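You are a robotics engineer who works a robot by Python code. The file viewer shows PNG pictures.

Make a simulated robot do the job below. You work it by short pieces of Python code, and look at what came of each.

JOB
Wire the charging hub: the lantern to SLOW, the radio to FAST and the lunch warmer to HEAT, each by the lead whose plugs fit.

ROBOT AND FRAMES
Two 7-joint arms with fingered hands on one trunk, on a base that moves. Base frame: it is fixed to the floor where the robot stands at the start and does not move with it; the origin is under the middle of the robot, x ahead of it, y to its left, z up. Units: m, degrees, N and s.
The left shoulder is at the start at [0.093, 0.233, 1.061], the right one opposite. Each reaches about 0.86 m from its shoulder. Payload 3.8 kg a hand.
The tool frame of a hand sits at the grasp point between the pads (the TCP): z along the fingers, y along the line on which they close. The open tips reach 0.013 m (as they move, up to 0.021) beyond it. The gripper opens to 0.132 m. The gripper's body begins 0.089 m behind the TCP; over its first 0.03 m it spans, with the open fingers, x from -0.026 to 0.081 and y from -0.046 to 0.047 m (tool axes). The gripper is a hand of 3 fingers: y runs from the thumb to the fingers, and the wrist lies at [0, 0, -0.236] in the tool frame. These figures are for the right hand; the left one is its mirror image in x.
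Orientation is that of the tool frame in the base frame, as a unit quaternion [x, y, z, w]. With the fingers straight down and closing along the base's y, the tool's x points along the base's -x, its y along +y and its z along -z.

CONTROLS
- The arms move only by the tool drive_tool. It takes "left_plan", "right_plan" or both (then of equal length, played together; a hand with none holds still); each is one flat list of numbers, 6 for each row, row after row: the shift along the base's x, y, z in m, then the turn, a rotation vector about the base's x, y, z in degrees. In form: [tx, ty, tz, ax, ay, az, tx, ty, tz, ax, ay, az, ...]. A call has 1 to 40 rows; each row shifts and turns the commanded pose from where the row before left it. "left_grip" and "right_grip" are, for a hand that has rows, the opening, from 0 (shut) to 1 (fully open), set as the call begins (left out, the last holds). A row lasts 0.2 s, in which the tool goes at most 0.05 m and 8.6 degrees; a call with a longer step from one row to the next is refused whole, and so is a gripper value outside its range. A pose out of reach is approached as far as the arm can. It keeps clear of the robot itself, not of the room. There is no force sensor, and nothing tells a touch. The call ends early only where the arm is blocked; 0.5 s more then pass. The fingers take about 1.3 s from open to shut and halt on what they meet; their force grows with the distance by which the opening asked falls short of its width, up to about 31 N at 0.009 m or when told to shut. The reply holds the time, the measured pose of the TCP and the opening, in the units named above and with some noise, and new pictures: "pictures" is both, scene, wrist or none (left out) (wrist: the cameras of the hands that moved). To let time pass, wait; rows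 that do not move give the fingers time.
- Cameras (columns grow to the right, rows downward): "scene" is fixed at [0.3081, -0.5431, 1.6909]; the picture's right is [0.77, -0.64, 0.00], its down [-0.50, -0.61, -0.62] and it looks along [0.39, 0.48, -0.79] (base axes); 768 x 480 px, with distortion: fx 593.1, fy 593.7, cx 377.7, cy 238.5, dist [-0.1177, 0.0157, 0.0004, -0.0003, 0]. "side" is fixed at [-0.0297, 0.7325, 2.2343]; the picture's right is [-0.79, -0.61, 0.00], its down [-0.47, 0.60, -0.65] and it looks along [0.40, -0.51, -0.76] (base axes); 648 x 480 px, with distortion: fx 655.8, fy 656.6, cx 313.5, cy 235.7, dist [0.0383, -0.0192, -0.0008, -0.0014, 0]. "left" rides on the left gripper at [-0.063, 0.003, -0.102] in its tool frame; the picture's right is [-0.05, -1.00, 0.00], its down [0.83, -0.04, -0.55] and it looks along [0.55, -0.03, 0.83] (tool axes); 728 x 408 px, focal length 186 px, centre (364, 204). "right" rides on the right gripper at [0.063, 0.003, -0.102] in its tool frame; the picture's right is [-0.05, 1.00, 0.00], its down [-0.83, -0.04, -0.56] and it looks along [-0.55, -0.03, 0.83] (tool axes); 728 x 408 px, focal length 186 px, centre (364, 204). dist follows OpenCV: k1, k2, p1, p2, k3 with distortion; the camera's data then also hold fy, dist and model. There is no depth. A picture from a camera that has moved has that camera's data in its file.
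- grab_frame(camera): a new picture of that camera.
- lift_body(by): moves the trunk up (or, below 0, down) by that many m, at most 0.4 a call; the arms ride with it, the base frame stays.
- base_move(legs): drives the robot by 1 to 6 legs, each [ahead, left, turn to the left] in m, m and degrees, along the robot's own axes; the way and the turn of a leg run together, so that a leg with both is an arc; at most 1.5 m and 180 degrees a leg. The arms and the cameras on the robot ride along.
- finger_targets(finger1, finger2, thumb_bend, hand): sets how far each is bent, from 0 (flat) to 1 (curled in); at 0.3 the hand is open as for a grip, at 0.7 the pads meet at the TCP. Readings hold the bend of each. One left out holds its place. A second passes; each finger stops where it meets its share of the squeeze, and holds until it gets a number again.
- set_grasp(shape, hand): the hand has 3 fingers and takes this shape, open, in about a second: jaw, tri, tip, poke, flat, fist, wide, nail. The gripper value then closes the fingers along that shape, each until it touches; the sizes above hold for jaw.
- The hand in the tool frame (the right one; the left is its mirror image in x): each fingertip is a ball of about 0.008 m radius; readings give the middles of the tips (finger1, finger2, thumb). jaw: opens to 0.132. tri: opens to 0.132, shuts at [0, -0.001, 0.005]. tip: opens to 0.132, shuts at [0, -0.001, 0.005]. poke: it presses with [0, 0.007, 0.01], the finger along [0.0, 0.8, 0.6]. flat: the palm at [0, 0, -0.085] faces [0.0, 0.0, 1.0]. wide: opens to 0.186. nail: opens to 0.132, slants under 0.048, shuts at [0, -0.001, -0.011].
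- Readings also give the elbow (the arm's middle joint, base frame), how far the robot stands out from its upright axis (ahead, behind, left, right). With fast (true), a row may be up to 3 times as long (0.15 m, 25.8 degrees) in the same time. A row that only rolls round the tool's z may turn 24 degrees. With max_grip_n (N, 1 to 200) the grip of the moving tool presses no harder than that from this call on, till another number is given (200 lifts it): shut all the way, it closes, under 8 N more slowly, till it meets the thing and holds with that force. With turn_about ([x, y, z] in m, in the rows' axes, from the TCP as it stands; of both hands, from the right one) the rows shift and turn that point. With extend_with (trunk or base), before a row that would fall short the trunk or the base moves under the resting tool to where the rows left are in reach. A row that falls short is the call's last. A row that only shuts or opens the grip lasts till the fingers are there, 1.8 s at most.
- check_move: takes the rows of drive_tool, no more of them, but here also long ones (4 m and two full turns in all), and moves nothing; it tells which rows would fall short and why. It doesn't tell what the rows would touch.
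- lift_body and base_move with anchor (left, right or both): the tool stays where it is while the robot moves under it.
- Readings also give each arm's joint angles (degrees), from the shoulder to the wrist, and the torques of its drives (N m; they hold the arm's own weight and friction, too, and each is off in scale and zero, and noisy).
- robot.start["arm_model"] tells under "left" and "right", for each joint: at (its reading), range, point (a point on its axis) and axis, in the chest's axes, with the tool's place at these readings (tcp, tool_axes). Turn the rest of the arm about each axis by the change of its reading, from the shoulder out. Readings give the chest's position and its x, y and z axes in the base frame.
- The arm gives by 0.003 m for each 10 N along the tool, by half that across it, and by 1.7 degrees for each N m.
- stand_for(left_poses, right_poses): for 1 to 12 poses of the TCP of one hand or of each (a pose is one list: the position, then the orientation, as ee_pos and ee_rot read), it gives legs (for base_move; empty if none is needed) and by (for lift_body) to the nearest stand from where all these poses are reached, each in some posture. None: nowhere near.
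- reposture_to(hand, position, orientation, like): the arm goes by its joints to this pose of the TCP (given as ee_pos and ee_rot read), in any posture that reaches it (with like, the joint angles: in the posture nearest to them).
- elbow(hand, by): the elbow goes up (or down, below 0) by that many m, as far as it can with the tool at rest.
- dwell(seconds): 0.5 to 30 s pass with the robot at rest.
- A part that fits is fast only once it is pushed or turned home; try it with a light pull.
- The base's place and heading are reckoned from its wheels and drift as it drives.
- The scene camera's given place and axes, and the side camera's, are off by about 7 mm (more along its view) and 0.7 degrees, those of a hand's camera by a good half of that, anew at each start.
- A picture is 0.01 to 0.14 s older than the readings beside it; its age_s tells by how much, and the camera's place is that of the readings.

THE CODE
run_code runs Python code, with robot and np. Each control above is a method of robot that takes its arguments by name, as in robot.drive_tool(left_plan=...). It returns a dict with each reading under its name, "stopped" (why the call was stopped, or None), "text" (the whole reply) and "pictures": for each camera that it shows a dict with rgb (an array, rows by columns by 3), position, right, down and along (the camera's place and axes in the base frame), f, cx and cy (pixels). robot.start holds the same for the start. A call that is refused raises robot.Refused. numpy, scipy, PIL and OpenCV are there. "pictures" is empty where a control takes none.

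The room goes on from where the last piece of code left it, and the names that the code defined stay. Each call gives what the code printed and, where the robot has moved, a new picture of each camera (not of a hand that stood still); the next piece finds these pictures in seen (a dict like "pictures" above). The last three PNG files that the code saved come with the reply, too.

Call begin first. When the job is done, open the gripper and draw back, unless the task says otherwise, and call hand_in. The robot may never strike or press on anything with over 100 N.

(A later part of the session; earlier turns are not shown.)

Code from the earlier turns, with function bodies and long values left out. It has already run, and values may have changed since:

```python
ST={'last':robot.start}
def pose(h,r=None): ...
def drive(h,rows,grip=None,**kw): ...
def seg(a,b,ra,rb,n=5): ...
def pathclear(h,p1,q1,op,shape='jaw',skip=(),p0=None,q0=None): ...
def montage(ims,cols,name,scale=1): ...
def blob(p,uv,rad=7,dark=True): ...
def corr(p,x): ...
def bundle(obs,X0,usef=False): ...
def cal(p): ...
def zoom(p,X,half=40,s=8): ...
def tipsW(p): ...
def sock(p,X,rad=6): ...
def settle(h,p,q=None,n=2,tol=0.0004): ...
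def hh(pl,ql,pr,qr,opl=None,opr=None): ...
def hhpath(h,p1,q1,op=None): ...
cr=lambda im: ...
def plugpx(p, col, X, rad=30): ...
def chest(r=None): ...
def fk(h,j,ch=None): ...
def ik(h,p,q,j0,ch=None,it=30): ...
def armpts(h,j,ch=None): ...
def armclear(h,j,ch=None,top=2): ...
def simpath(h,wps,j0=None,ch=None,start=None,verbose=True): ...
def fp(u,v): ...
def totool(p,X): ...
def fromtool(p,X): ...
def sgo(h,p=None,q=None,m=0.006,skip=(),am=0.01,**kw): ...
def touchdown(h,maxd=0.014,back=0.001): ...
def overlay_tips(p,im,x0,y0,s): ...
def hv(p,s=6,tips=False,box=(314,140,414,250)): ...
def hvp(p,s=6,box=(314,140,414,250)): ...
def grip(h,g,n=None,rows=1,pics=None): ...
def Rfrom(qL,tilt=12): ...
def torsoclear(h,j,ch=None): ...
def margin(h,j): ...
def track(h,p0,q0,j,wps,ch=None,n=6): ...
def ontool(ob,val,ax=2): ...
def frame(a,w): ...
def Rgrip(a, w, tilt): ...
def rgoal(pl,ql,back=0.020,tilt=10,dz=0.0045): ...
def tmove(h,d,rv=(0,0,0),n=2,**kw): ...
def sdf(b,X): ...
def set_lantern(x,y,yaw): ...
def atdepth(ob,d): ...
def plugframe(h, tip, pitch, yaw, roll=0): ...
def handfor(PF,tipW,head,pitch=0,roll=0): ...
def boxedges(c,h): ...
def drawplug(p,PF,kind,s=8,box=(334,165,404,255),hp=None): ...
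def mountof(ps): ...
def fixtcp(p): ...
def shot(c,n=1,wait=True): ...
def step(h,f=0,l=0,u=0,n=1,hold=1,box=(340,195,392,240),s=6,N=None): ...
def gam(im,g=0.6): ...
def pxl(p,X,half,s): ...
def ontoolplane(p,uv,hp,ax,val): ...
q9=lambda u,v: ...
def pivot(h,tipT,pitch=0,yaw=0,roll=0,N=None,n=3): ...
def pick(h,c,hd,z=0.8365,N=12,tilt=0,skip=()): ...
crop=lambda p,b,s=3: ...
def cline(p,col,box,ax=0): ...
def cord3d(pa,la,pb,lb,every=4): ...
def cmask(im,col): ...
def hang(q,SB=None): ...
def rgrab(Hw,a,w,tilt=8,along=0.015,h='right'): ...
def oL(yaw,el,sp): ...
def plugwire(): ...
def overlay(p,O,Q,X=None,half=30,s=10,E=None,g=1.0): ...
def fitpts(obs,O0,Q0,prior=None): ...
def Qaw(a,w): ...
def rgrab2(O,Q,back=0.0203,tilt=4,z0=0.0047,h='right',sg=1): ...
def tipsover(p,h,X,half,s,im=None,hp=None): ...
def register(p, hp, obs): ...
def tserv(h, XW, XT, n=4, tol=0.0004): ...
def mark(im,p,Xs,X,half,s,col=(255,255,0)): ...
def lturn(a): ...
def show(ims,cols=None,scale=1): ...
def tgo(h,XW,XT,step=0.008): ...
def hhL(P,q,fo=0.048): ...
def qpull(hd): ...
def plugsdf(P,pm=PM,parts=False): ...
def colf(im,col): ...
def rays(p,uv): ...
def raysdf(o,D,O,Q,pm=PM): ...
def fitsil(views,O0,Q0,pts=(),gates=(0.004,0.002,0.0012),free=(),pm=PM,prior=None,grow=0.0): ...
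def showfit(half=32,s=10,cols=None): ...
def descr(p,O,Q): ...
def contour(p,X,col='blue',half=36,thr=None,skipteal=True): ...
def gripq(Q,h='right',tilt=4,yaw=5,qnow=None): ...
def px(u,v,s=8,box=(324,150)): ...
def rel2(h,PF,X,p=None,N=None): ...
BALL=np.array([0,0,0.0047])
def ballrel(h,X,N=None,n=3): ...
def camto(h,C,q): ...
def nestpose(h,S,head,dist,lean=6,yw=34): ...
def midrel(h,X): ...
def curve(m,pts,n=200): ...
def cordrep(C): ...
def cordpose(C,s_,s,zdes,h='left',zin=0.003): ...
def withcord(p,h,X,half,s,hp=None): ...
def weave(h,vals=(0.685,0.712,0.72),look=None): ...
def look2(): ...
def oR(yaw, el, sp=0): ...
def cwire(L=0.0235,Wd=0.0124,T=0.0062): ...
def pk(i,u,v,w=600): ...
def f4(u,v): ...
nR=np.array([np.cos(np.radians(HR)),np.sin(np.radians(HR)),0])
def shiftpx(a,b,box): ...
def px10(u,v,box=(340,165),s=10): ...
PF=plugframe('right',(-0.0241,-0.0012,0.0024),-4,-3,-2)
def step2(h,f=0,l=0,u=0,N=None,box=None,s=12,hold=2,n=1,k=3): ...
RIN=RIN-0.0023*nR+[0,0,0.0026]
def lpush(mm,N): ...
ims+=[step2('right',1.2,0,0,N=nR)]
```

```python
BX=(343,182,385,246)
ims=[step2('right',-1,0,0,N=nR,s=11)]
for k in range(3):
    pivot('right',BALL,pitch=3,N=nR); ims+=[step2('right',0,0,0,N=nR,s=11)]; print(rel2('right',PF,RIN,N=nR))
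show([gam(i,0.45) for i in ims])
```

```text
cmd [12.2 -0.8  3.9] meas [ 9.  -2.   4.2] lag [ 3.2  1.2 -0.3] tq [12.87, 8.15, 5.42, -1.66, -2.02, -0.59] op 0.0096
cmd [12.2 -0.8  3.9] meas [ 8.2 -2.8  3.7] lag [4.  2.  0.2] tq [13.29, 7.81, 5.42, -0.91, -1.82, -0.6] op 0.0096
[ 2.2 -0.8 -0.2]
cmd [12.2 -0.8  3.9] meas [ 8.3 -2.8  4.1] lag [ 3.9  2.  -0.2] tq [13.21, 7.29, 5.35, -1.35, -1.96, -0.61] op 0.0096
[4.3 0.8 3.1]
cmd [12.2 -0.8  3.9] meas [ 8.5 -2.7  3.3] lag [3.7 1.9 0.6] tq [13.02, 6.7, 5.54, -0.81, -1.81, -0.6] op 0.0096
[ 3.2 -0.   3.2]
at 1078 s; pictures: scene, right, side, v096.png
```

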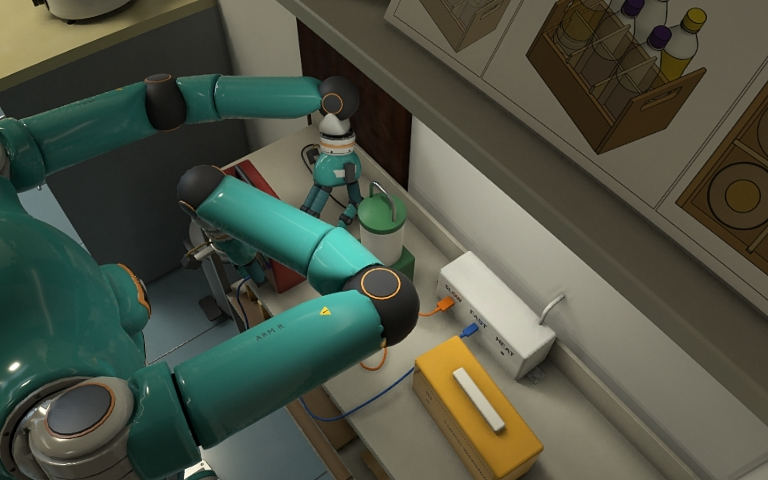

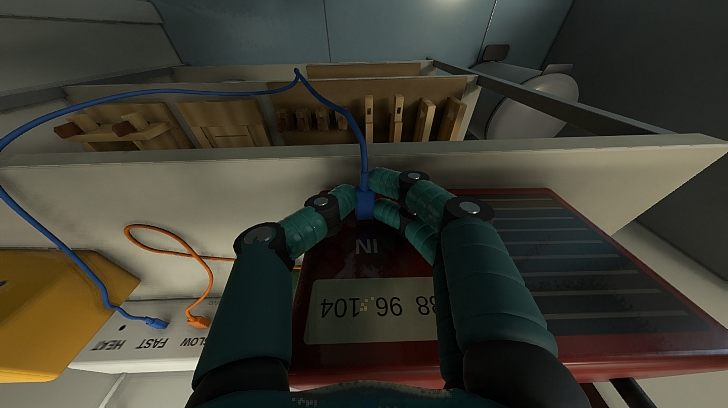

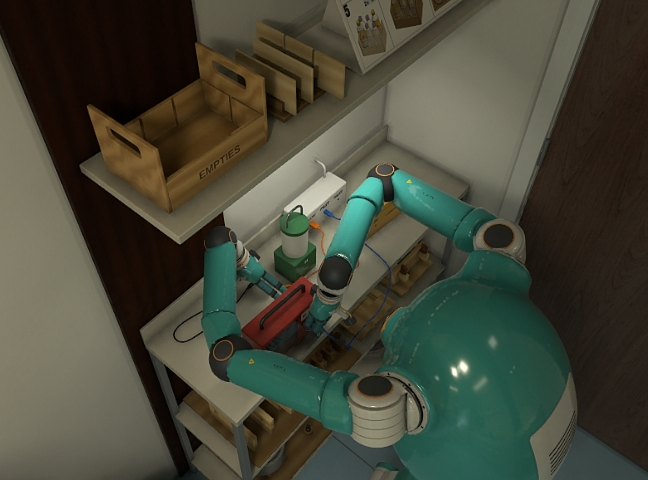

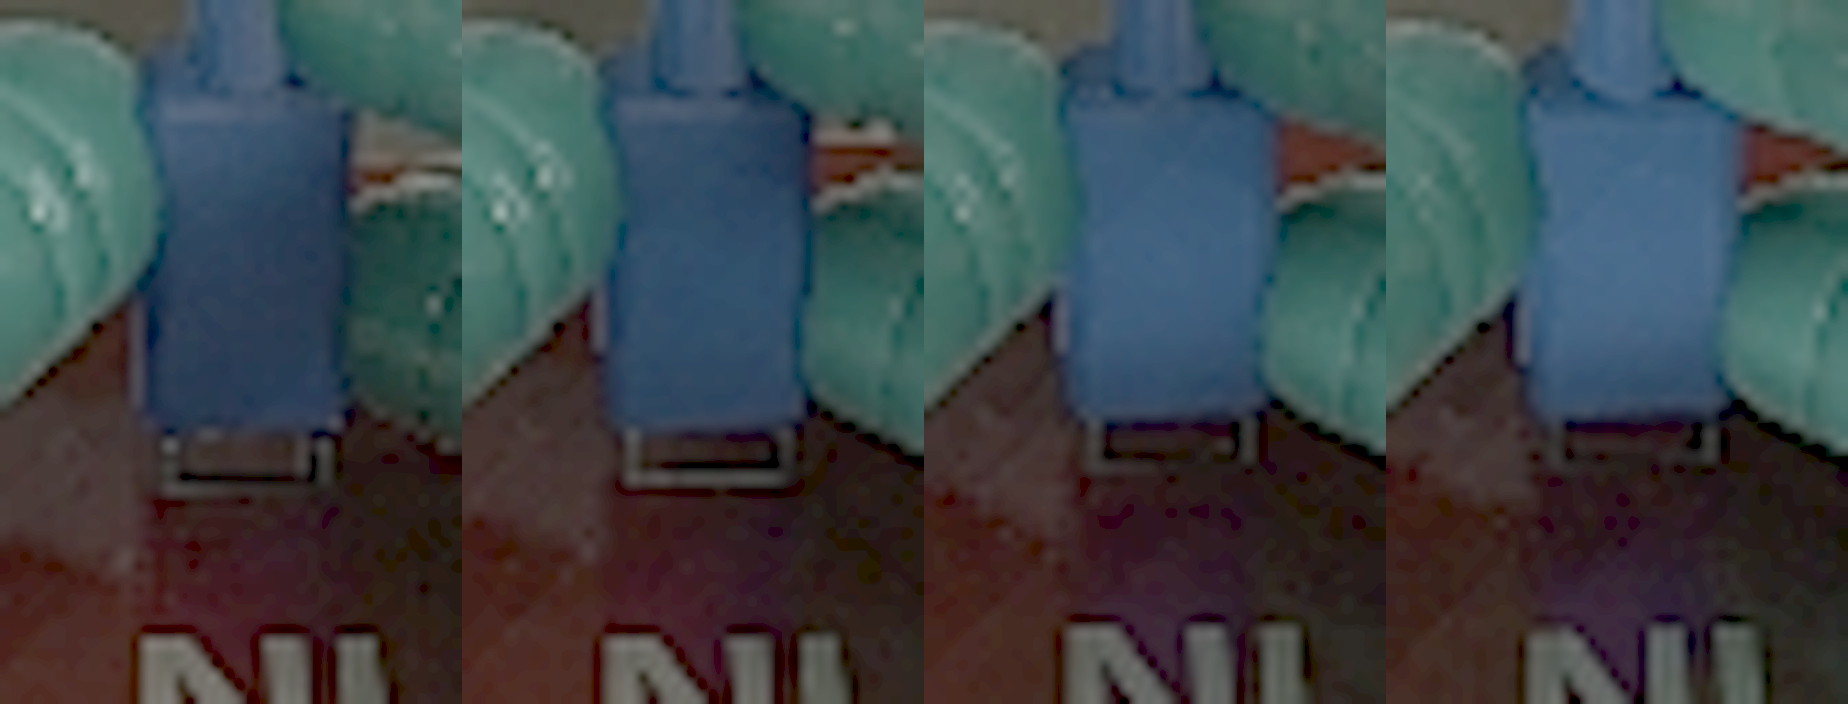

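```python
ims=[]
ims+=[step2('right',1,0.8,-0.7,N=nR,s=11)]; lpush(1,nR)
ims+=[step2('right',0.8,0.6,-0.5,N=nR,s=11)]
ims+=[step2('right',0,0,1.2,N=nR,s=11)]; print(ballrel('right',RIN,nR))
ims+=[step2('right',0,-0.7,-0.6,N=nR,s=11)]
show([gam(i,0.45) for i in ims])
```

```text
cmd [13.2  0.   3.2] meas [10.6 -1.2  2.4] lag [2.6 1.2 0.8] tq [13.54, 7.43, 5.51, -1.77, -2.44, -0.57] op 0.0096
left [15.3, 2.47, 5.87, 1.77, 1.3, -0.72] [[-0.0121, 0.0703, 0.007], [0.0125, 0.0719, 0.0052]]
cmd [14.   0.6  2.7] meas [10.8 -0.8  2. ] lag [3.2 1.4 0.7] tq [13.82, 7.42, 5.71, -1.76, -2.79, -0.51] op 0.0096
cmd [14.   0.6  3.9] meas [10.6 -0.9  2.6] lag [3.4 1.5 1.3] tq [13.77, 8.07, 6.18, -1.57, -2.42, -0.6] op 0.0096
[-19.2   0.7  -4.2]
cmd [14.  -0.1  3.3] meas [10.8 -1.1  2.9] lag [3.2 1.  0.4] tq [13.72, 8.98, 5.71, -2.1, -2.7, -0.75] op 0.0096
at 1082 s; pictures: scene, side, v097.png
```

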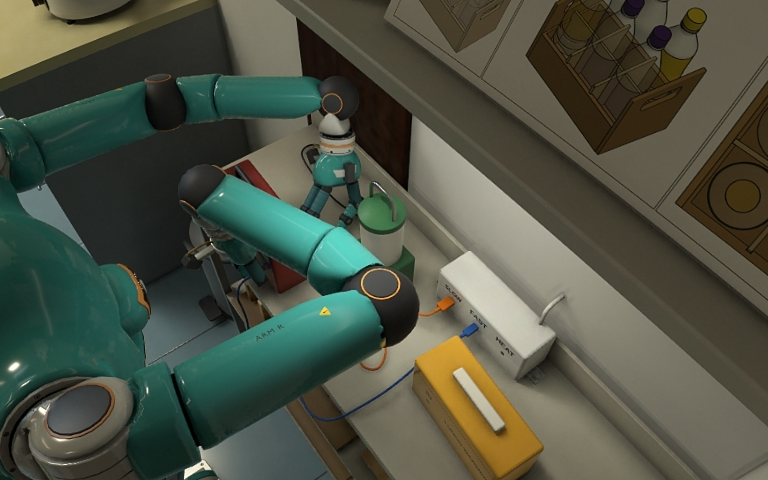

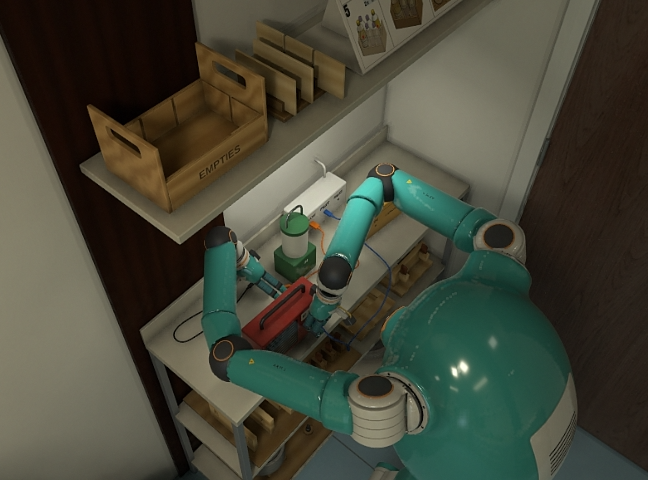

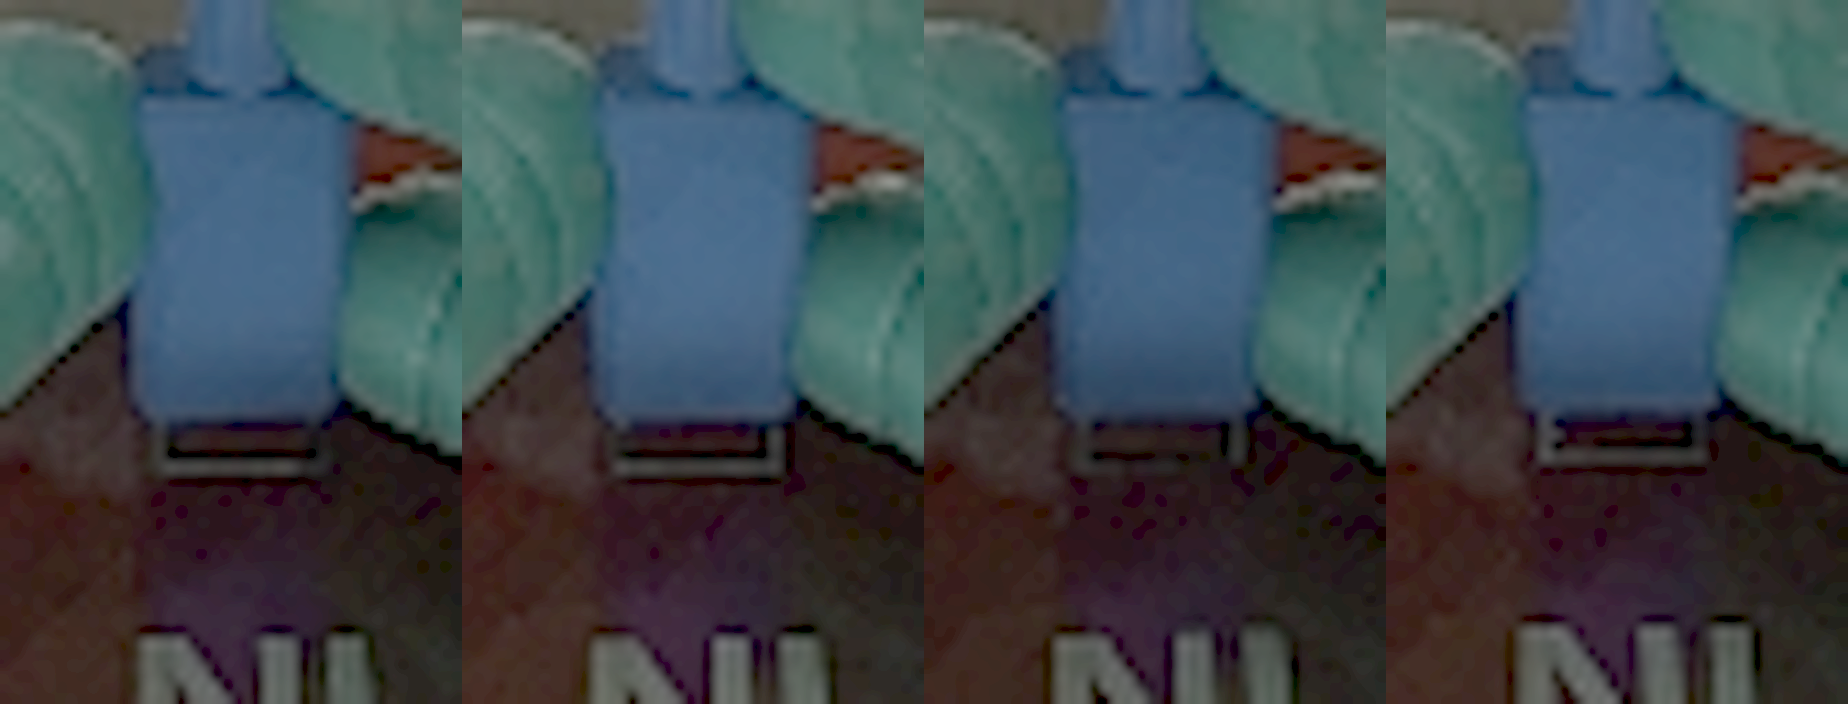

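```python
ims=[]
for k in range(2):
    pivot('right',PF['tip']*0.35+BALL*0.65,pitch=2.5,N=nR); ims+=[step2('right',0,0,0,N=nR,s=11)]; print(ballrel('right',RIN,nR))
ims+=[step2('right',0,0,-0.8,N=nR,s=11)]
ims+=[step2('right',0,0,1.6,N=nR,s=11)]
show([gam(i,0.45) for i in ims])
```

```text
cmd [14.  -0.1  3.3] meas [10.8 -1.3  3.2] lag [3.2 1.2 0.1] tq [13.76, 8.24, 5.7, -1.79, -2.38, -0.8] op 0.0096
[-19.7  -0.7  -3.5]
cmd [14.  -0.1  3.3] meas [10.3 -1.1  2. ] lag [3.7 1.  1.3] tq [13.72, 8.05, 5.66, -2.23, -2.63, -0.86] op 0.0096
[-19.5   0.7  -3. ]
cmd [14.  -0.1  2.5] meas [10.4 -1.1  1.8] lag [3.6 1.  0.7] tq [13.09, 7.92, 5.75, -2.04, -2.65, -0.83] op 0.0096
cmd [14.  -0.1  4.1] meas [10.3 -1.4  3.5] lag [3.7 1.3 0.6] tq [13.02, 8.18, 5.68, -1.41, -2.22, -0.92] op 0.0094
at 1090 s; pictures: scene, right, side, v098.png
```

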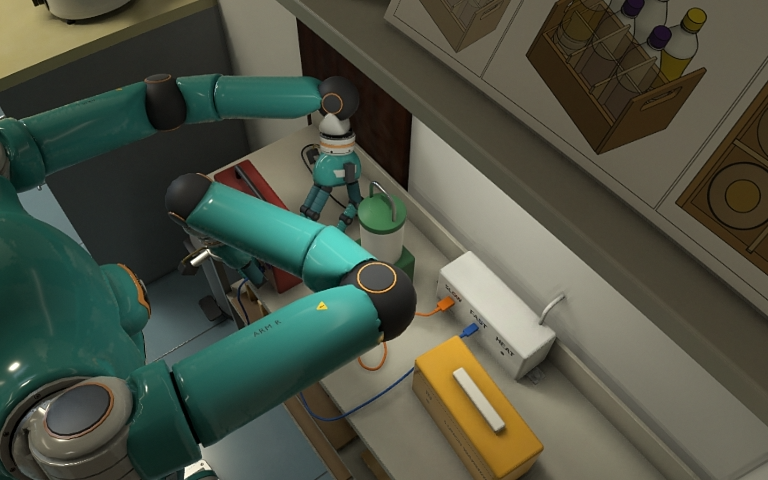

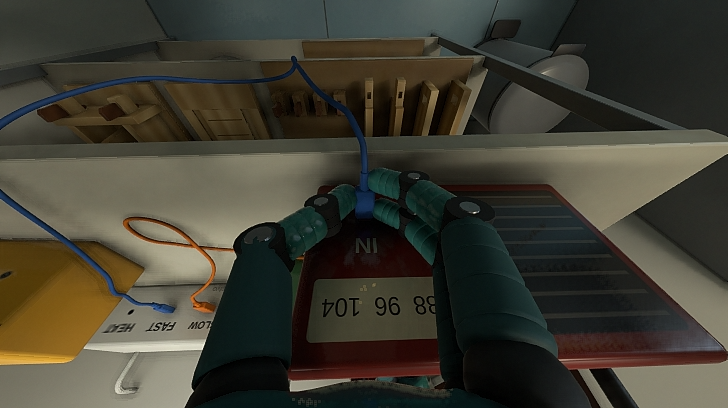

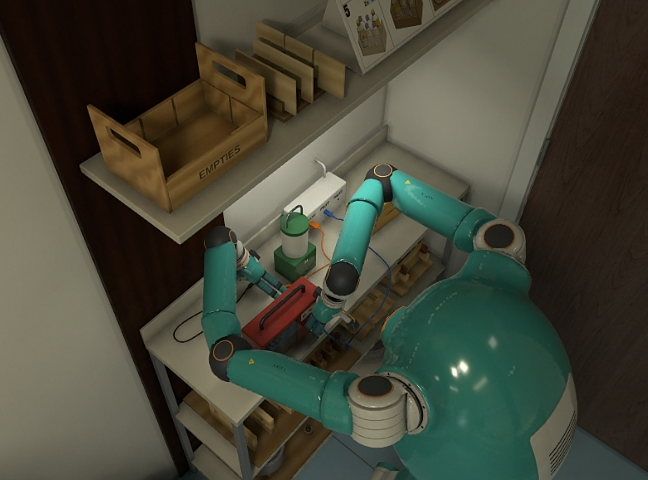

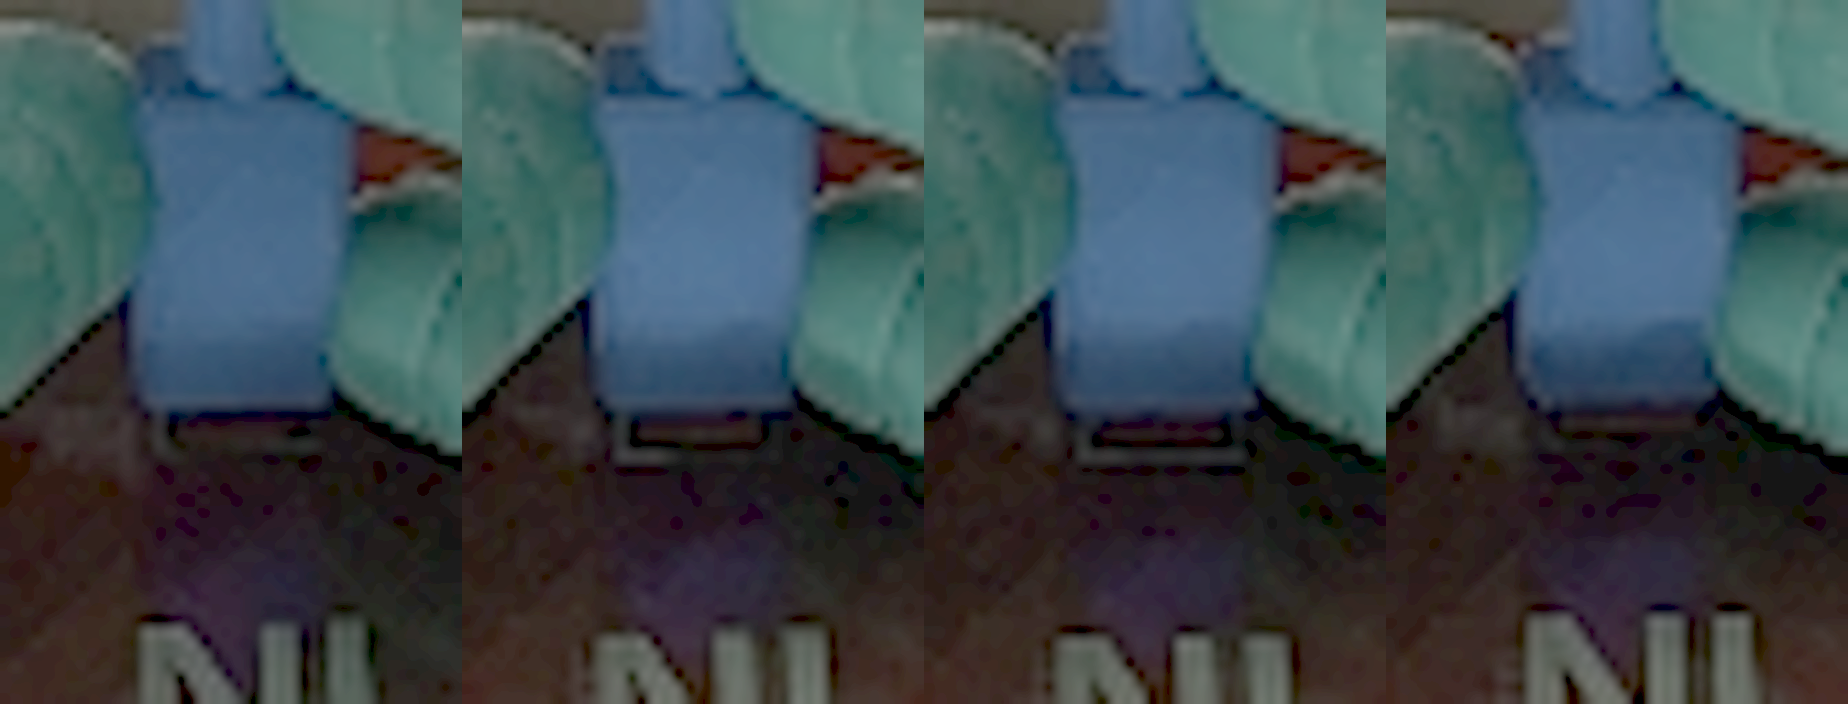

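```python
ims=[]
ims+=[step2('right',-2,0,-0.3,N=nR,s=11)]; lpush(-2,nR)
ims+=[step2('right',-1.5,0,0,N=nR,s=11)]
ims+=[step2('right',-1.0,0,0,N=nR,s=11)]
ims+=[step2('right',-1.0,0,0,N=nR,s=11)]
show([gam(i,0.45) for i in ims])
```

```text
cmd [12.  -0.1  3.8] meas [10.  -1.3  3.6] lag [2.  1.2 0.2] tq [12.21, 6.22, 5.16, -0.01, -1.23, -0.56] op 0.0094
left [16.6, 3.98, 6.64, 1.33, 0.91, -0.31] [[-0.0121, 0.0703, 0.007], [0.0125, 0.0719, 0.0052]]
cmd [10.5 -0.1  3.8] meas [ 9.9 -1.2  3.6] lag [0.6 1.1 0.2] tq [12.65, 4.4, 5.21, 0.57, -0.97, -0.42] op 0.0094
cmd [ 9.5 -0.1  3.8] meas [ 8.5 -0.8  4.3] lag [ 1.   0.7 -0.5] tq [12.35, 3.86, 4.98, 1.18, -0.59, -0.08] op 0.0093
cmd [ 8.5 -0.1  3.8] meas [ 8.3 -0.9  3.8] lag [ 0.2  0.8 -0. ] tq [11.06, 2.92, 4.59, 2.0, 0.08, 0.04] op 0.0093
at 1093 s; pictures: scene, side, v099.png
```

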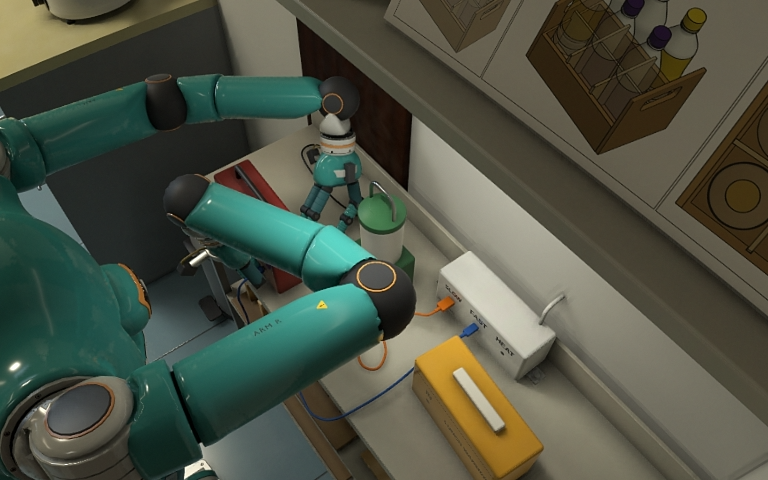

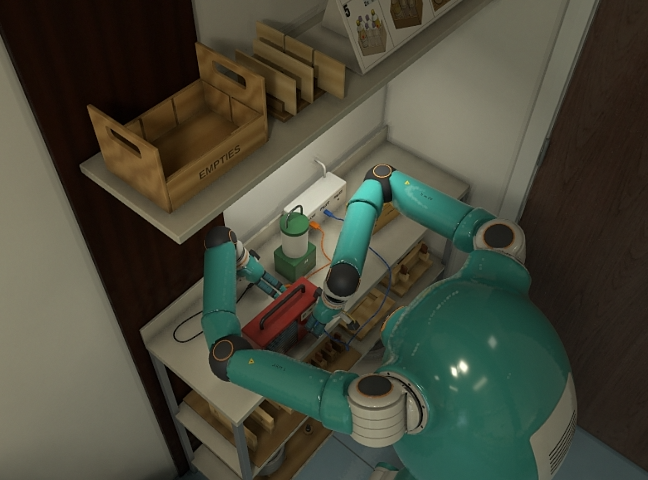

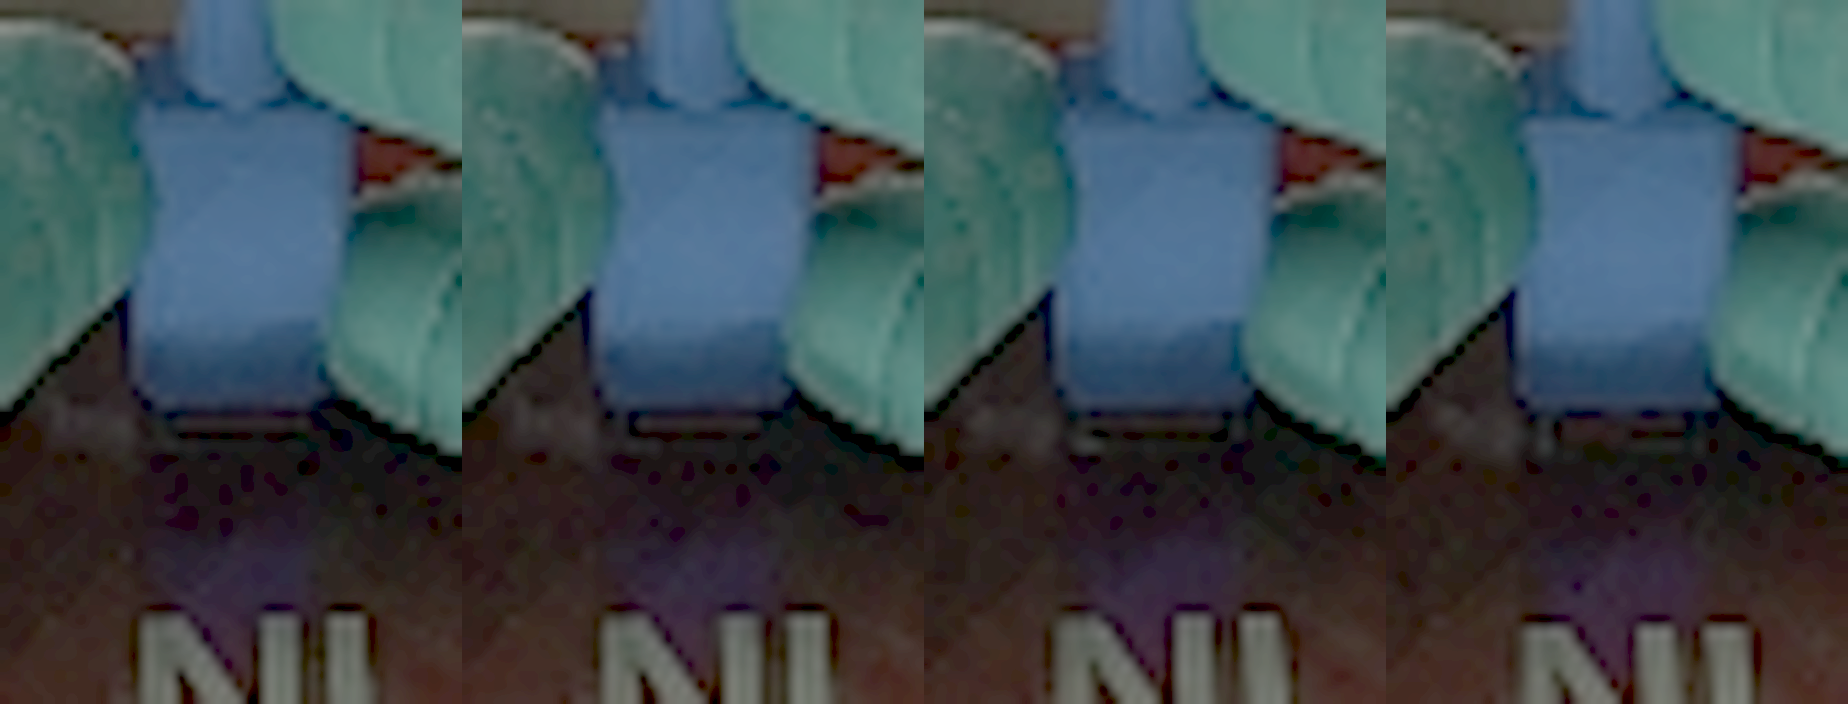

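```python
ims=[step2('right',-0.8,0,0,N=nR,s=11)]
ims+=[step2('right',1.2,0,0,N=nR,s=11)]
show([gam(i,0.45) for i in ims])
```

```text
cmd [ 7.7 -0.1  3.8] meas [ 9.2 -1.   3.3] lag [-1.5  0.9  0.5] tq [11.59, 1.93, 4.84, 2.11, 0.1, 0.03] op 0.0093
cmd [ 8.9 -0.1  3.8] meas [ 9.4 -1.   3.4] lag [-0.5  0.9  0.4] tq [11.73, 3.95, 5.26, 1.2, -0.54, -0.18] op 0.0093
at 1095 s; pictures: scene, side, v100.png
```

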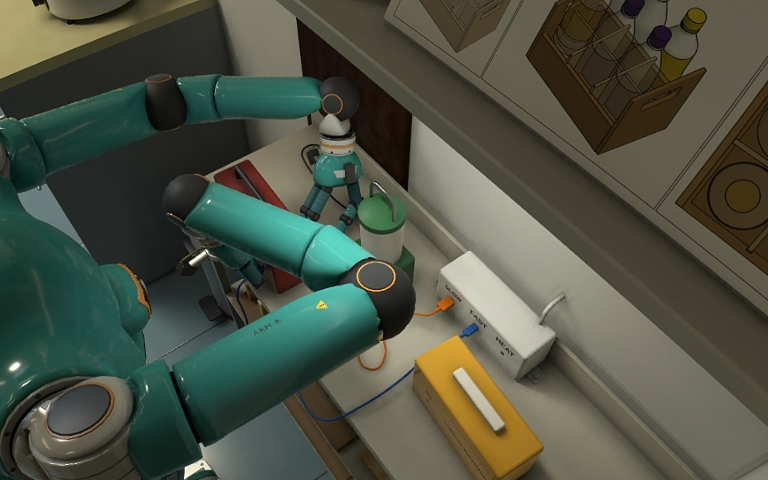

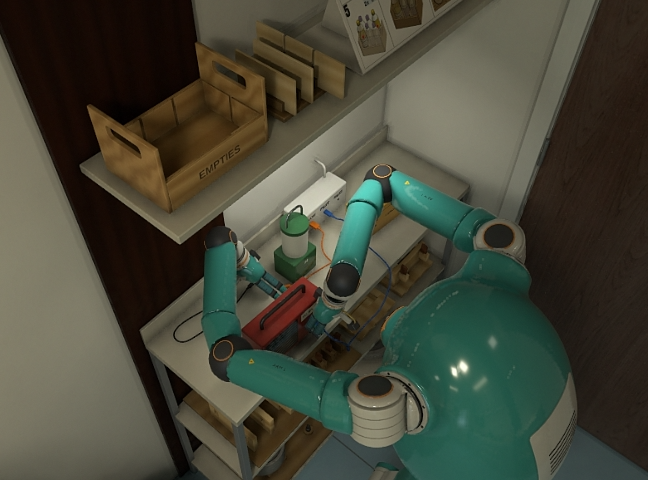

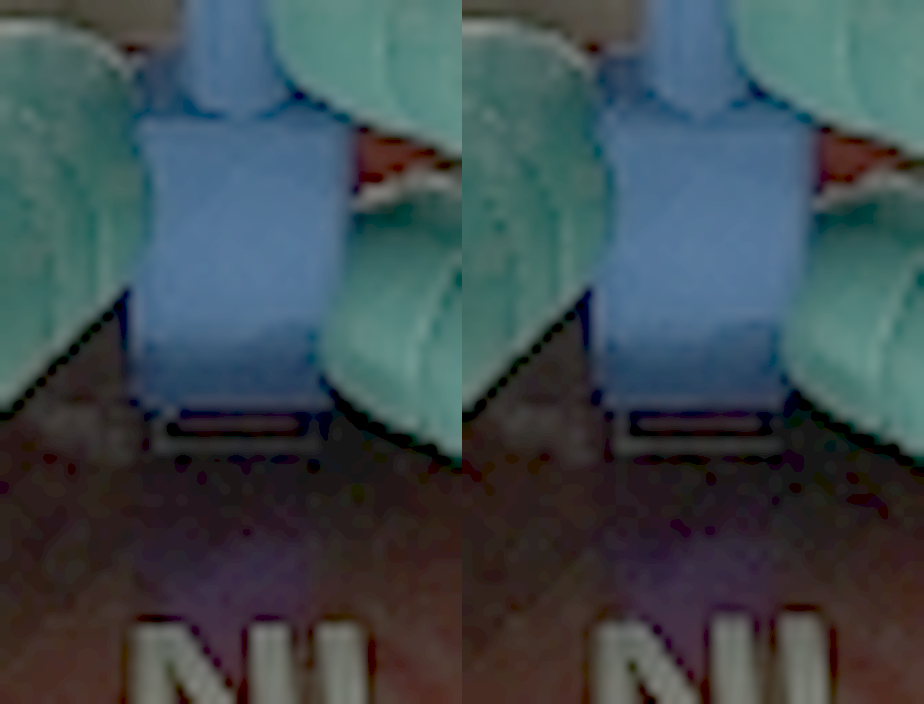

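```python
step('right',-0.5,0,0,N=nR)
grip('right',0.12,12); p=shot('right',3); print(ballrel('right',RIN,nR), np.degrees(np.arcsin(pose('right')[1].apply([0,0,1])@nR)))
show([gam(hv(p,11,box=(335,170,400,246)),0.45)])
```

```text
cmd [ 8.4 -0.1  3.8] meas [ 9.4 -1.4  3.7] lag [-1.   1.3  0.1] tq [11.44, 4.6, 5.03, 1.12, -0.32, -0.32] op 0.0093
grip 0.0152 [[0.0118, 0.0161, 0.0049], [-0.0128, 0.0164, 0.0047], [0.0001, -0.0166, 0.0049]] [0.65, 0.65, 0.66]
[-22.5  -1.5  -1.3] 13.912076096080744
at 1098 s; pictures: scene, right, side, v101.png
```

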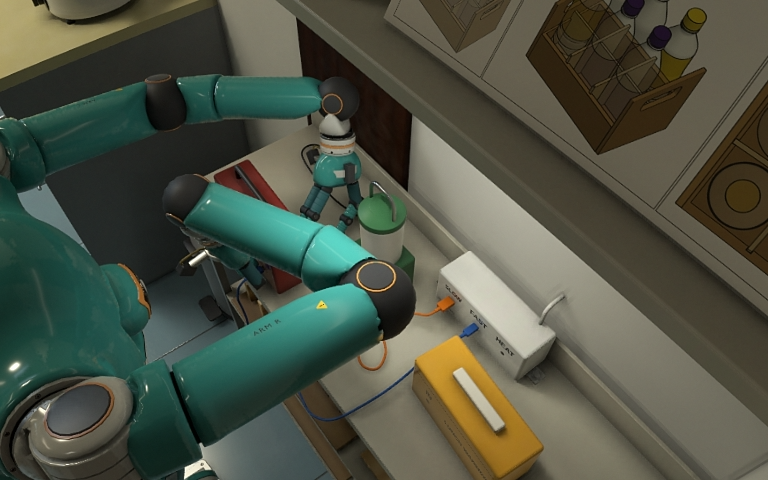

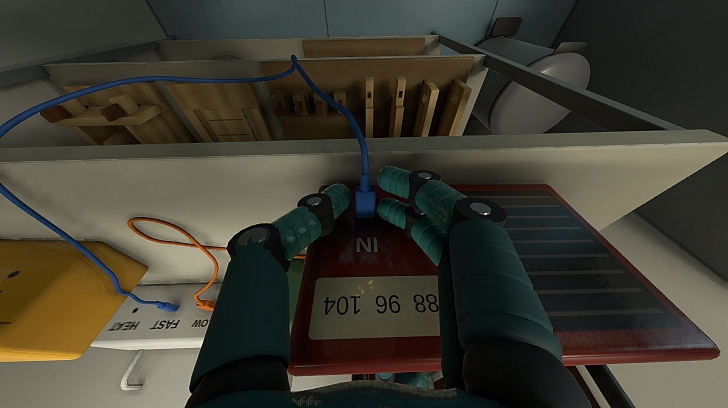

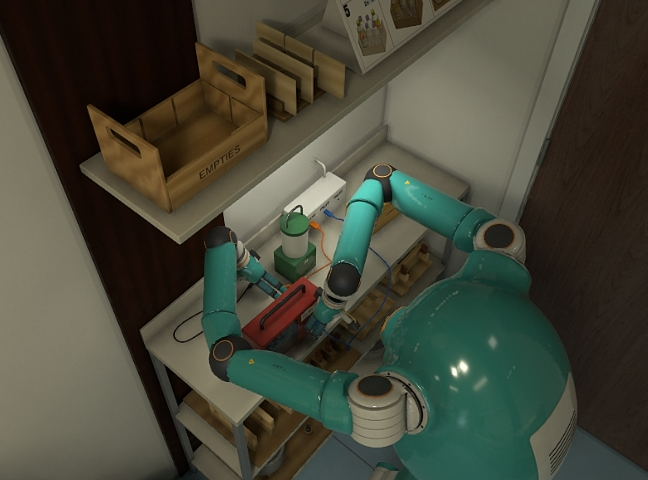

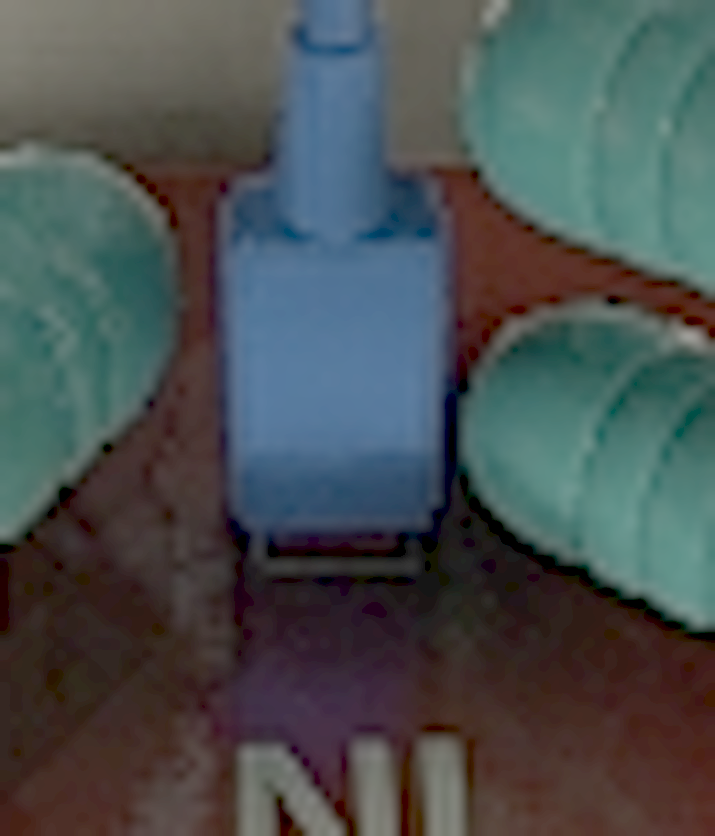

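```python
step('right',-4.5,0.3,0.6,n=2,N=nR)
pivot('right',BALL,pitch=-4,yaw=4,N=nR)
print(ballrel('right',RIN,nR)); p=ST['p']
show([gam(hv(p,11,box=(335,170,400,246)),0.6)])
```

```text
cmd [3.9 0.2 4.4] meas [ 3.8 -2.3  6. ] lag [ 0.1  2.5 -1.6] tq [10.85, 2.91, 4.49, 1.37, -0.4, -0.18] op 0.0152
[-26.2  -0.2  -1.4]
at 1100 s; pictures: scene, right, side, v102.png
```

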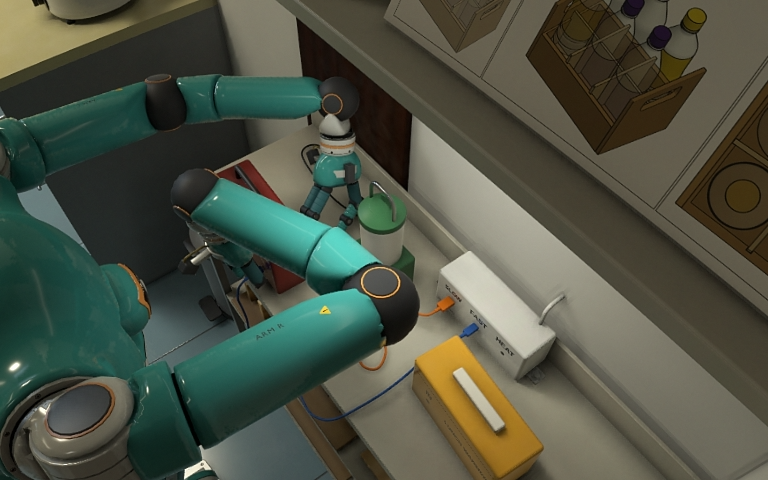

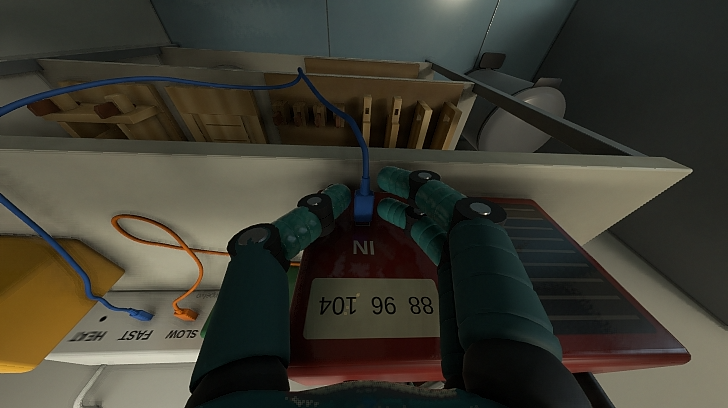

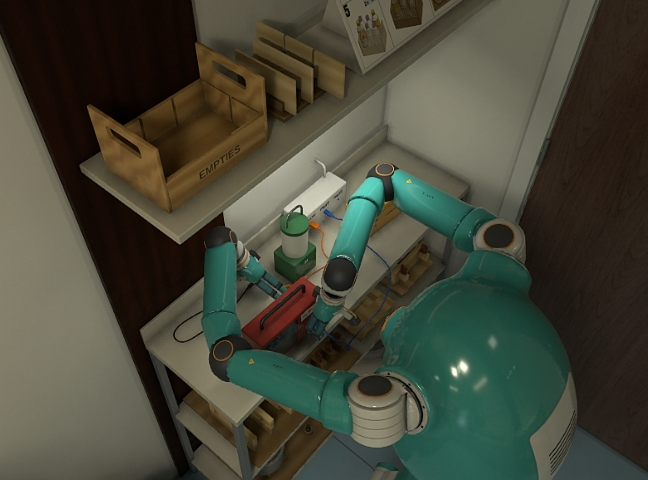

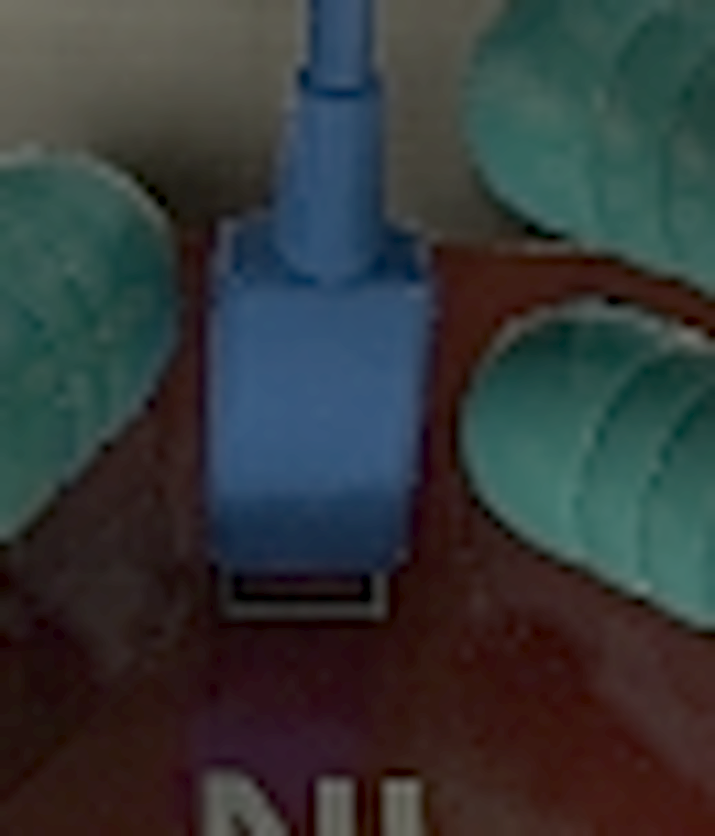

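```python
step('right',-1.0,-0.5,0,N=nR)
grip('right',0,6); grip('right',0,14)
CMD={'d':np.zeros(3),'p0':pose('right')[0]}
ims=[step2('right',0,0,0,N=nR,s=11)]
ims+=[step2('right',2.0,0,0,N=nR,s=11)]; lpush(1.5,nR)
ims+=[step2('right',1.5,0,0,N=nR,s=11)]
ims+=[step2('right',1.5,0,0,N=nR,s=11)]
show([gam(i,0.5) for i in ims])
```

```text
cmd [ 2.9 -0.3  4.4] meas [ 2.5 -2.   5.6] lag [ 0.4  1.7 -1.2] tq [11.13, 3.48, 4.65, 1.19, -0.25, -0.12] op 0.0152
grip 0.0047 [[0.0121, 0.0111, 0.0061], [-0.012, 0.0115, 0.0063], [-0.0004, -0.012, 0.0052]] [0.68, 0.67, 0.69]
grip 0.0049 [[0.0119, 0.0109, 0.0055], [-0.012, 0.0115, 0.0063], [0.0004, -0.0111, 0.0036]] [0.68, 0.67, 0.69]
cmd [0. 0. 0.] meas [0. 0. 0.] lag [0. 0. 0.] tq [11.87, 3.99, 4.84, 0.93, -0.57, -0.12] op 0.0049
cmd [2. 0. 0.] meas [ 0.3 -0.3 -0.2] lag [1.7 0.3 0.2] tq [11.77, 6.24, 4.92, -0.23, -1.39, -0.34] op 0.0049
left [16.6, 3.36, 6.29, 0.87, 0.93, -0.76] [[-0.012, 0.07, 0.007], [0.0118, 0.0722, 0.0065]]
cmd [3.5 0.  0. ] meas [ 1.  -0.   0.1] lag [ 2.5  0.  -0.1] tq [12.17, 7.27, 4.96, -1.53, -2.1, -0.52] op 0.0049
cmd [5. 0. 0.] meas [ 1.3  0.3 -0.1] lag [ 3.7 -0.3  0.1] tq [13.01, 6.96, 5.34, -1.83, -2.59, -0.5] op 0.0049
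at 1107 s; pictures: scene, right, side, v103.png
```

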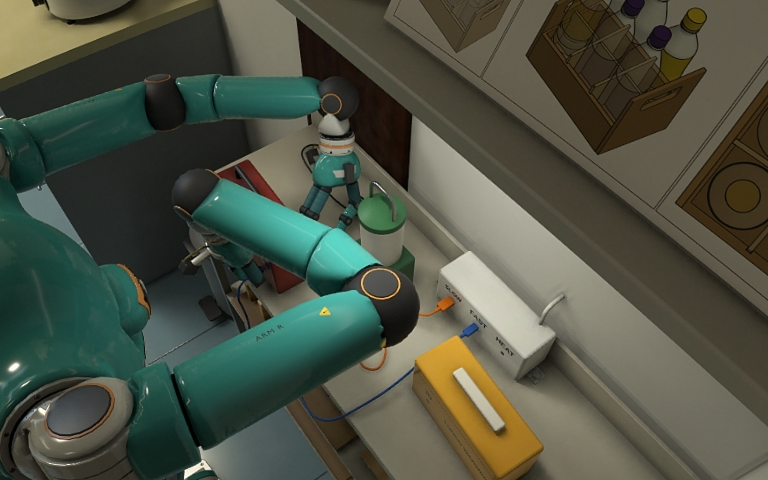

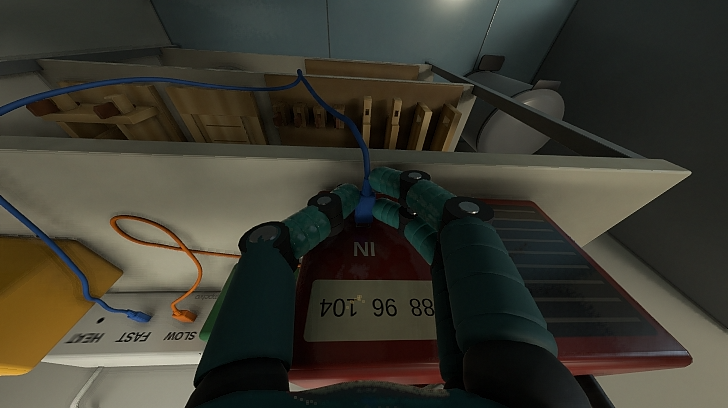

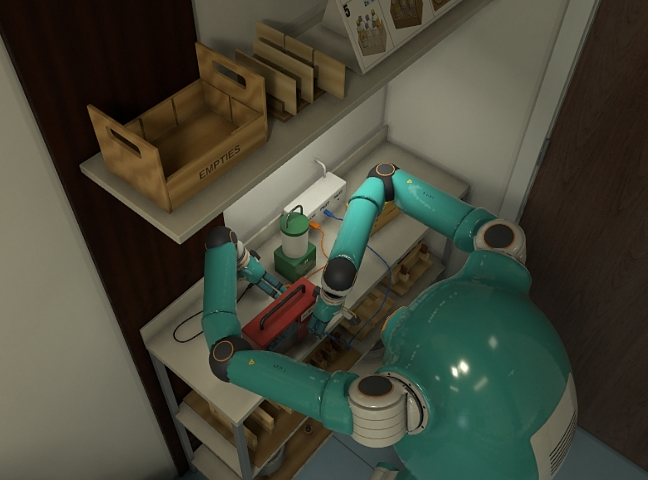

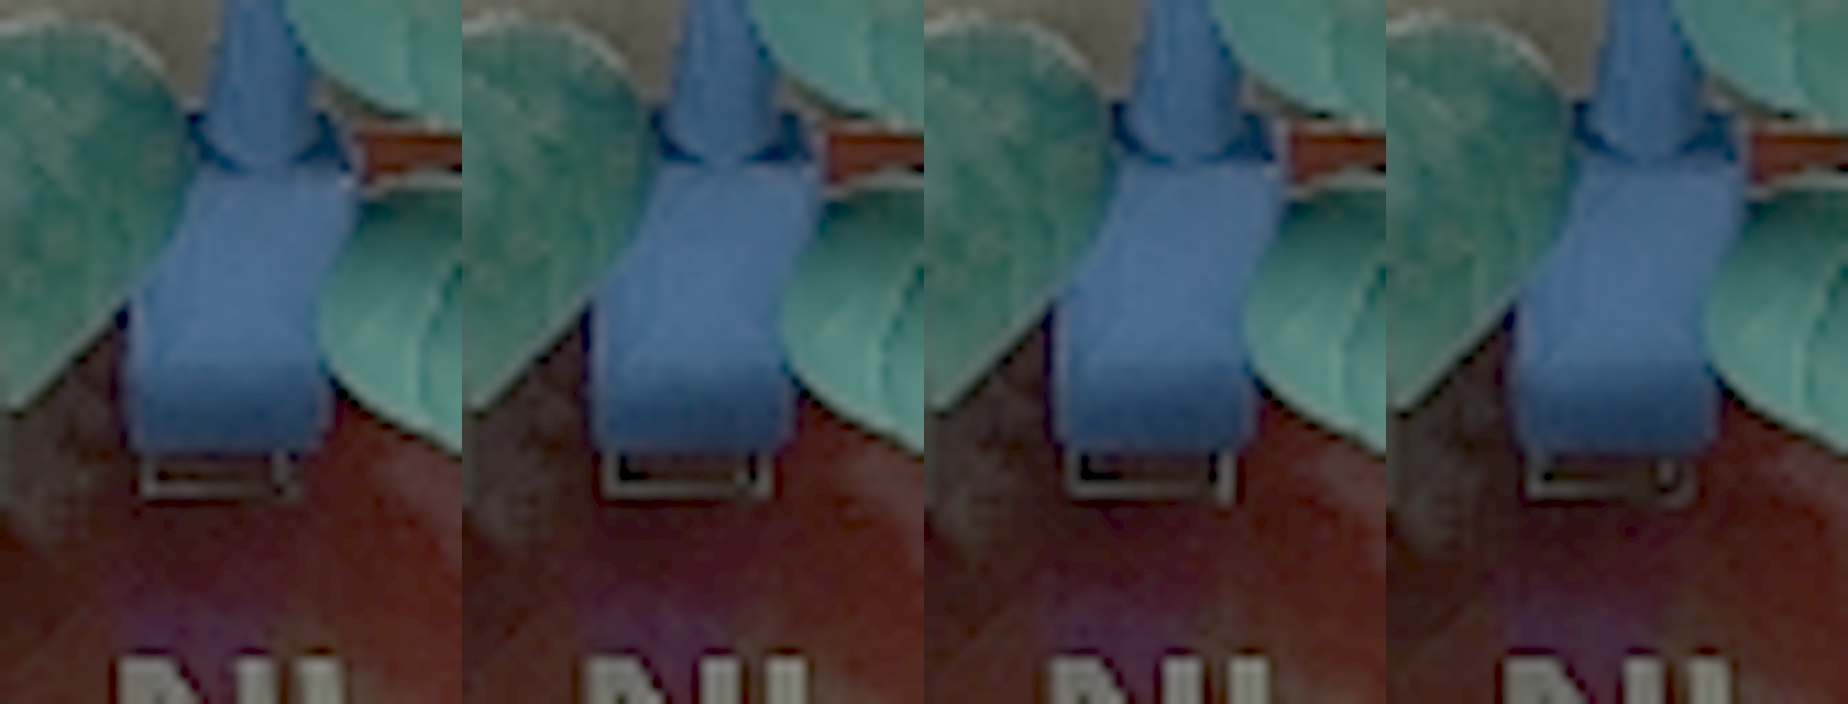

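```python
ims=[]
for f,l,u in ((-0.5,-1.5,0),(0,-0.7,1.0),(0,0,1.0),(0,0,-3.0)):
    ims+=[step2('right',f,l,u,N=nR,s=11)]
show([gam(i,0.5) for i in ims])
```

```text
cmd [ 4.5 -1.5  0. ] meas [ 0.8 -1.4 -0.2] lag [ 3.7 -0.1  0.2] tq [12.83, 7.1, 4.72, -2.31, -2.18, -0.71] op 0.0048
cmd [ 4.5 -2.2  1. ] meas [ 1.3 -1.   0.3] lag [ 3.2 -1.2  0.7] tq [12.51, 7.92, 4.86, -1.58, -1.86, -0.75] op 0.0048
cmd [ 4.5 -2.2  2. ] meas [ 0.9 -2.1  1.6] lag [ 3.6 -0.1  0.4] tq [12.79, 7.71, 5.26, -1.4, -1.8, -0.83] op 0.0046
cmd [ 4.5 -2.2 -1. ] meas [ 2.1 -1.8 -1.2] lag [ 2.4 -0.4  0.2] tq [11.89, 7.51, 4.34, -1.6, -1.75, -0.78] op 0.0046
at 1110 s; pictures: scene, side, v104.png
```

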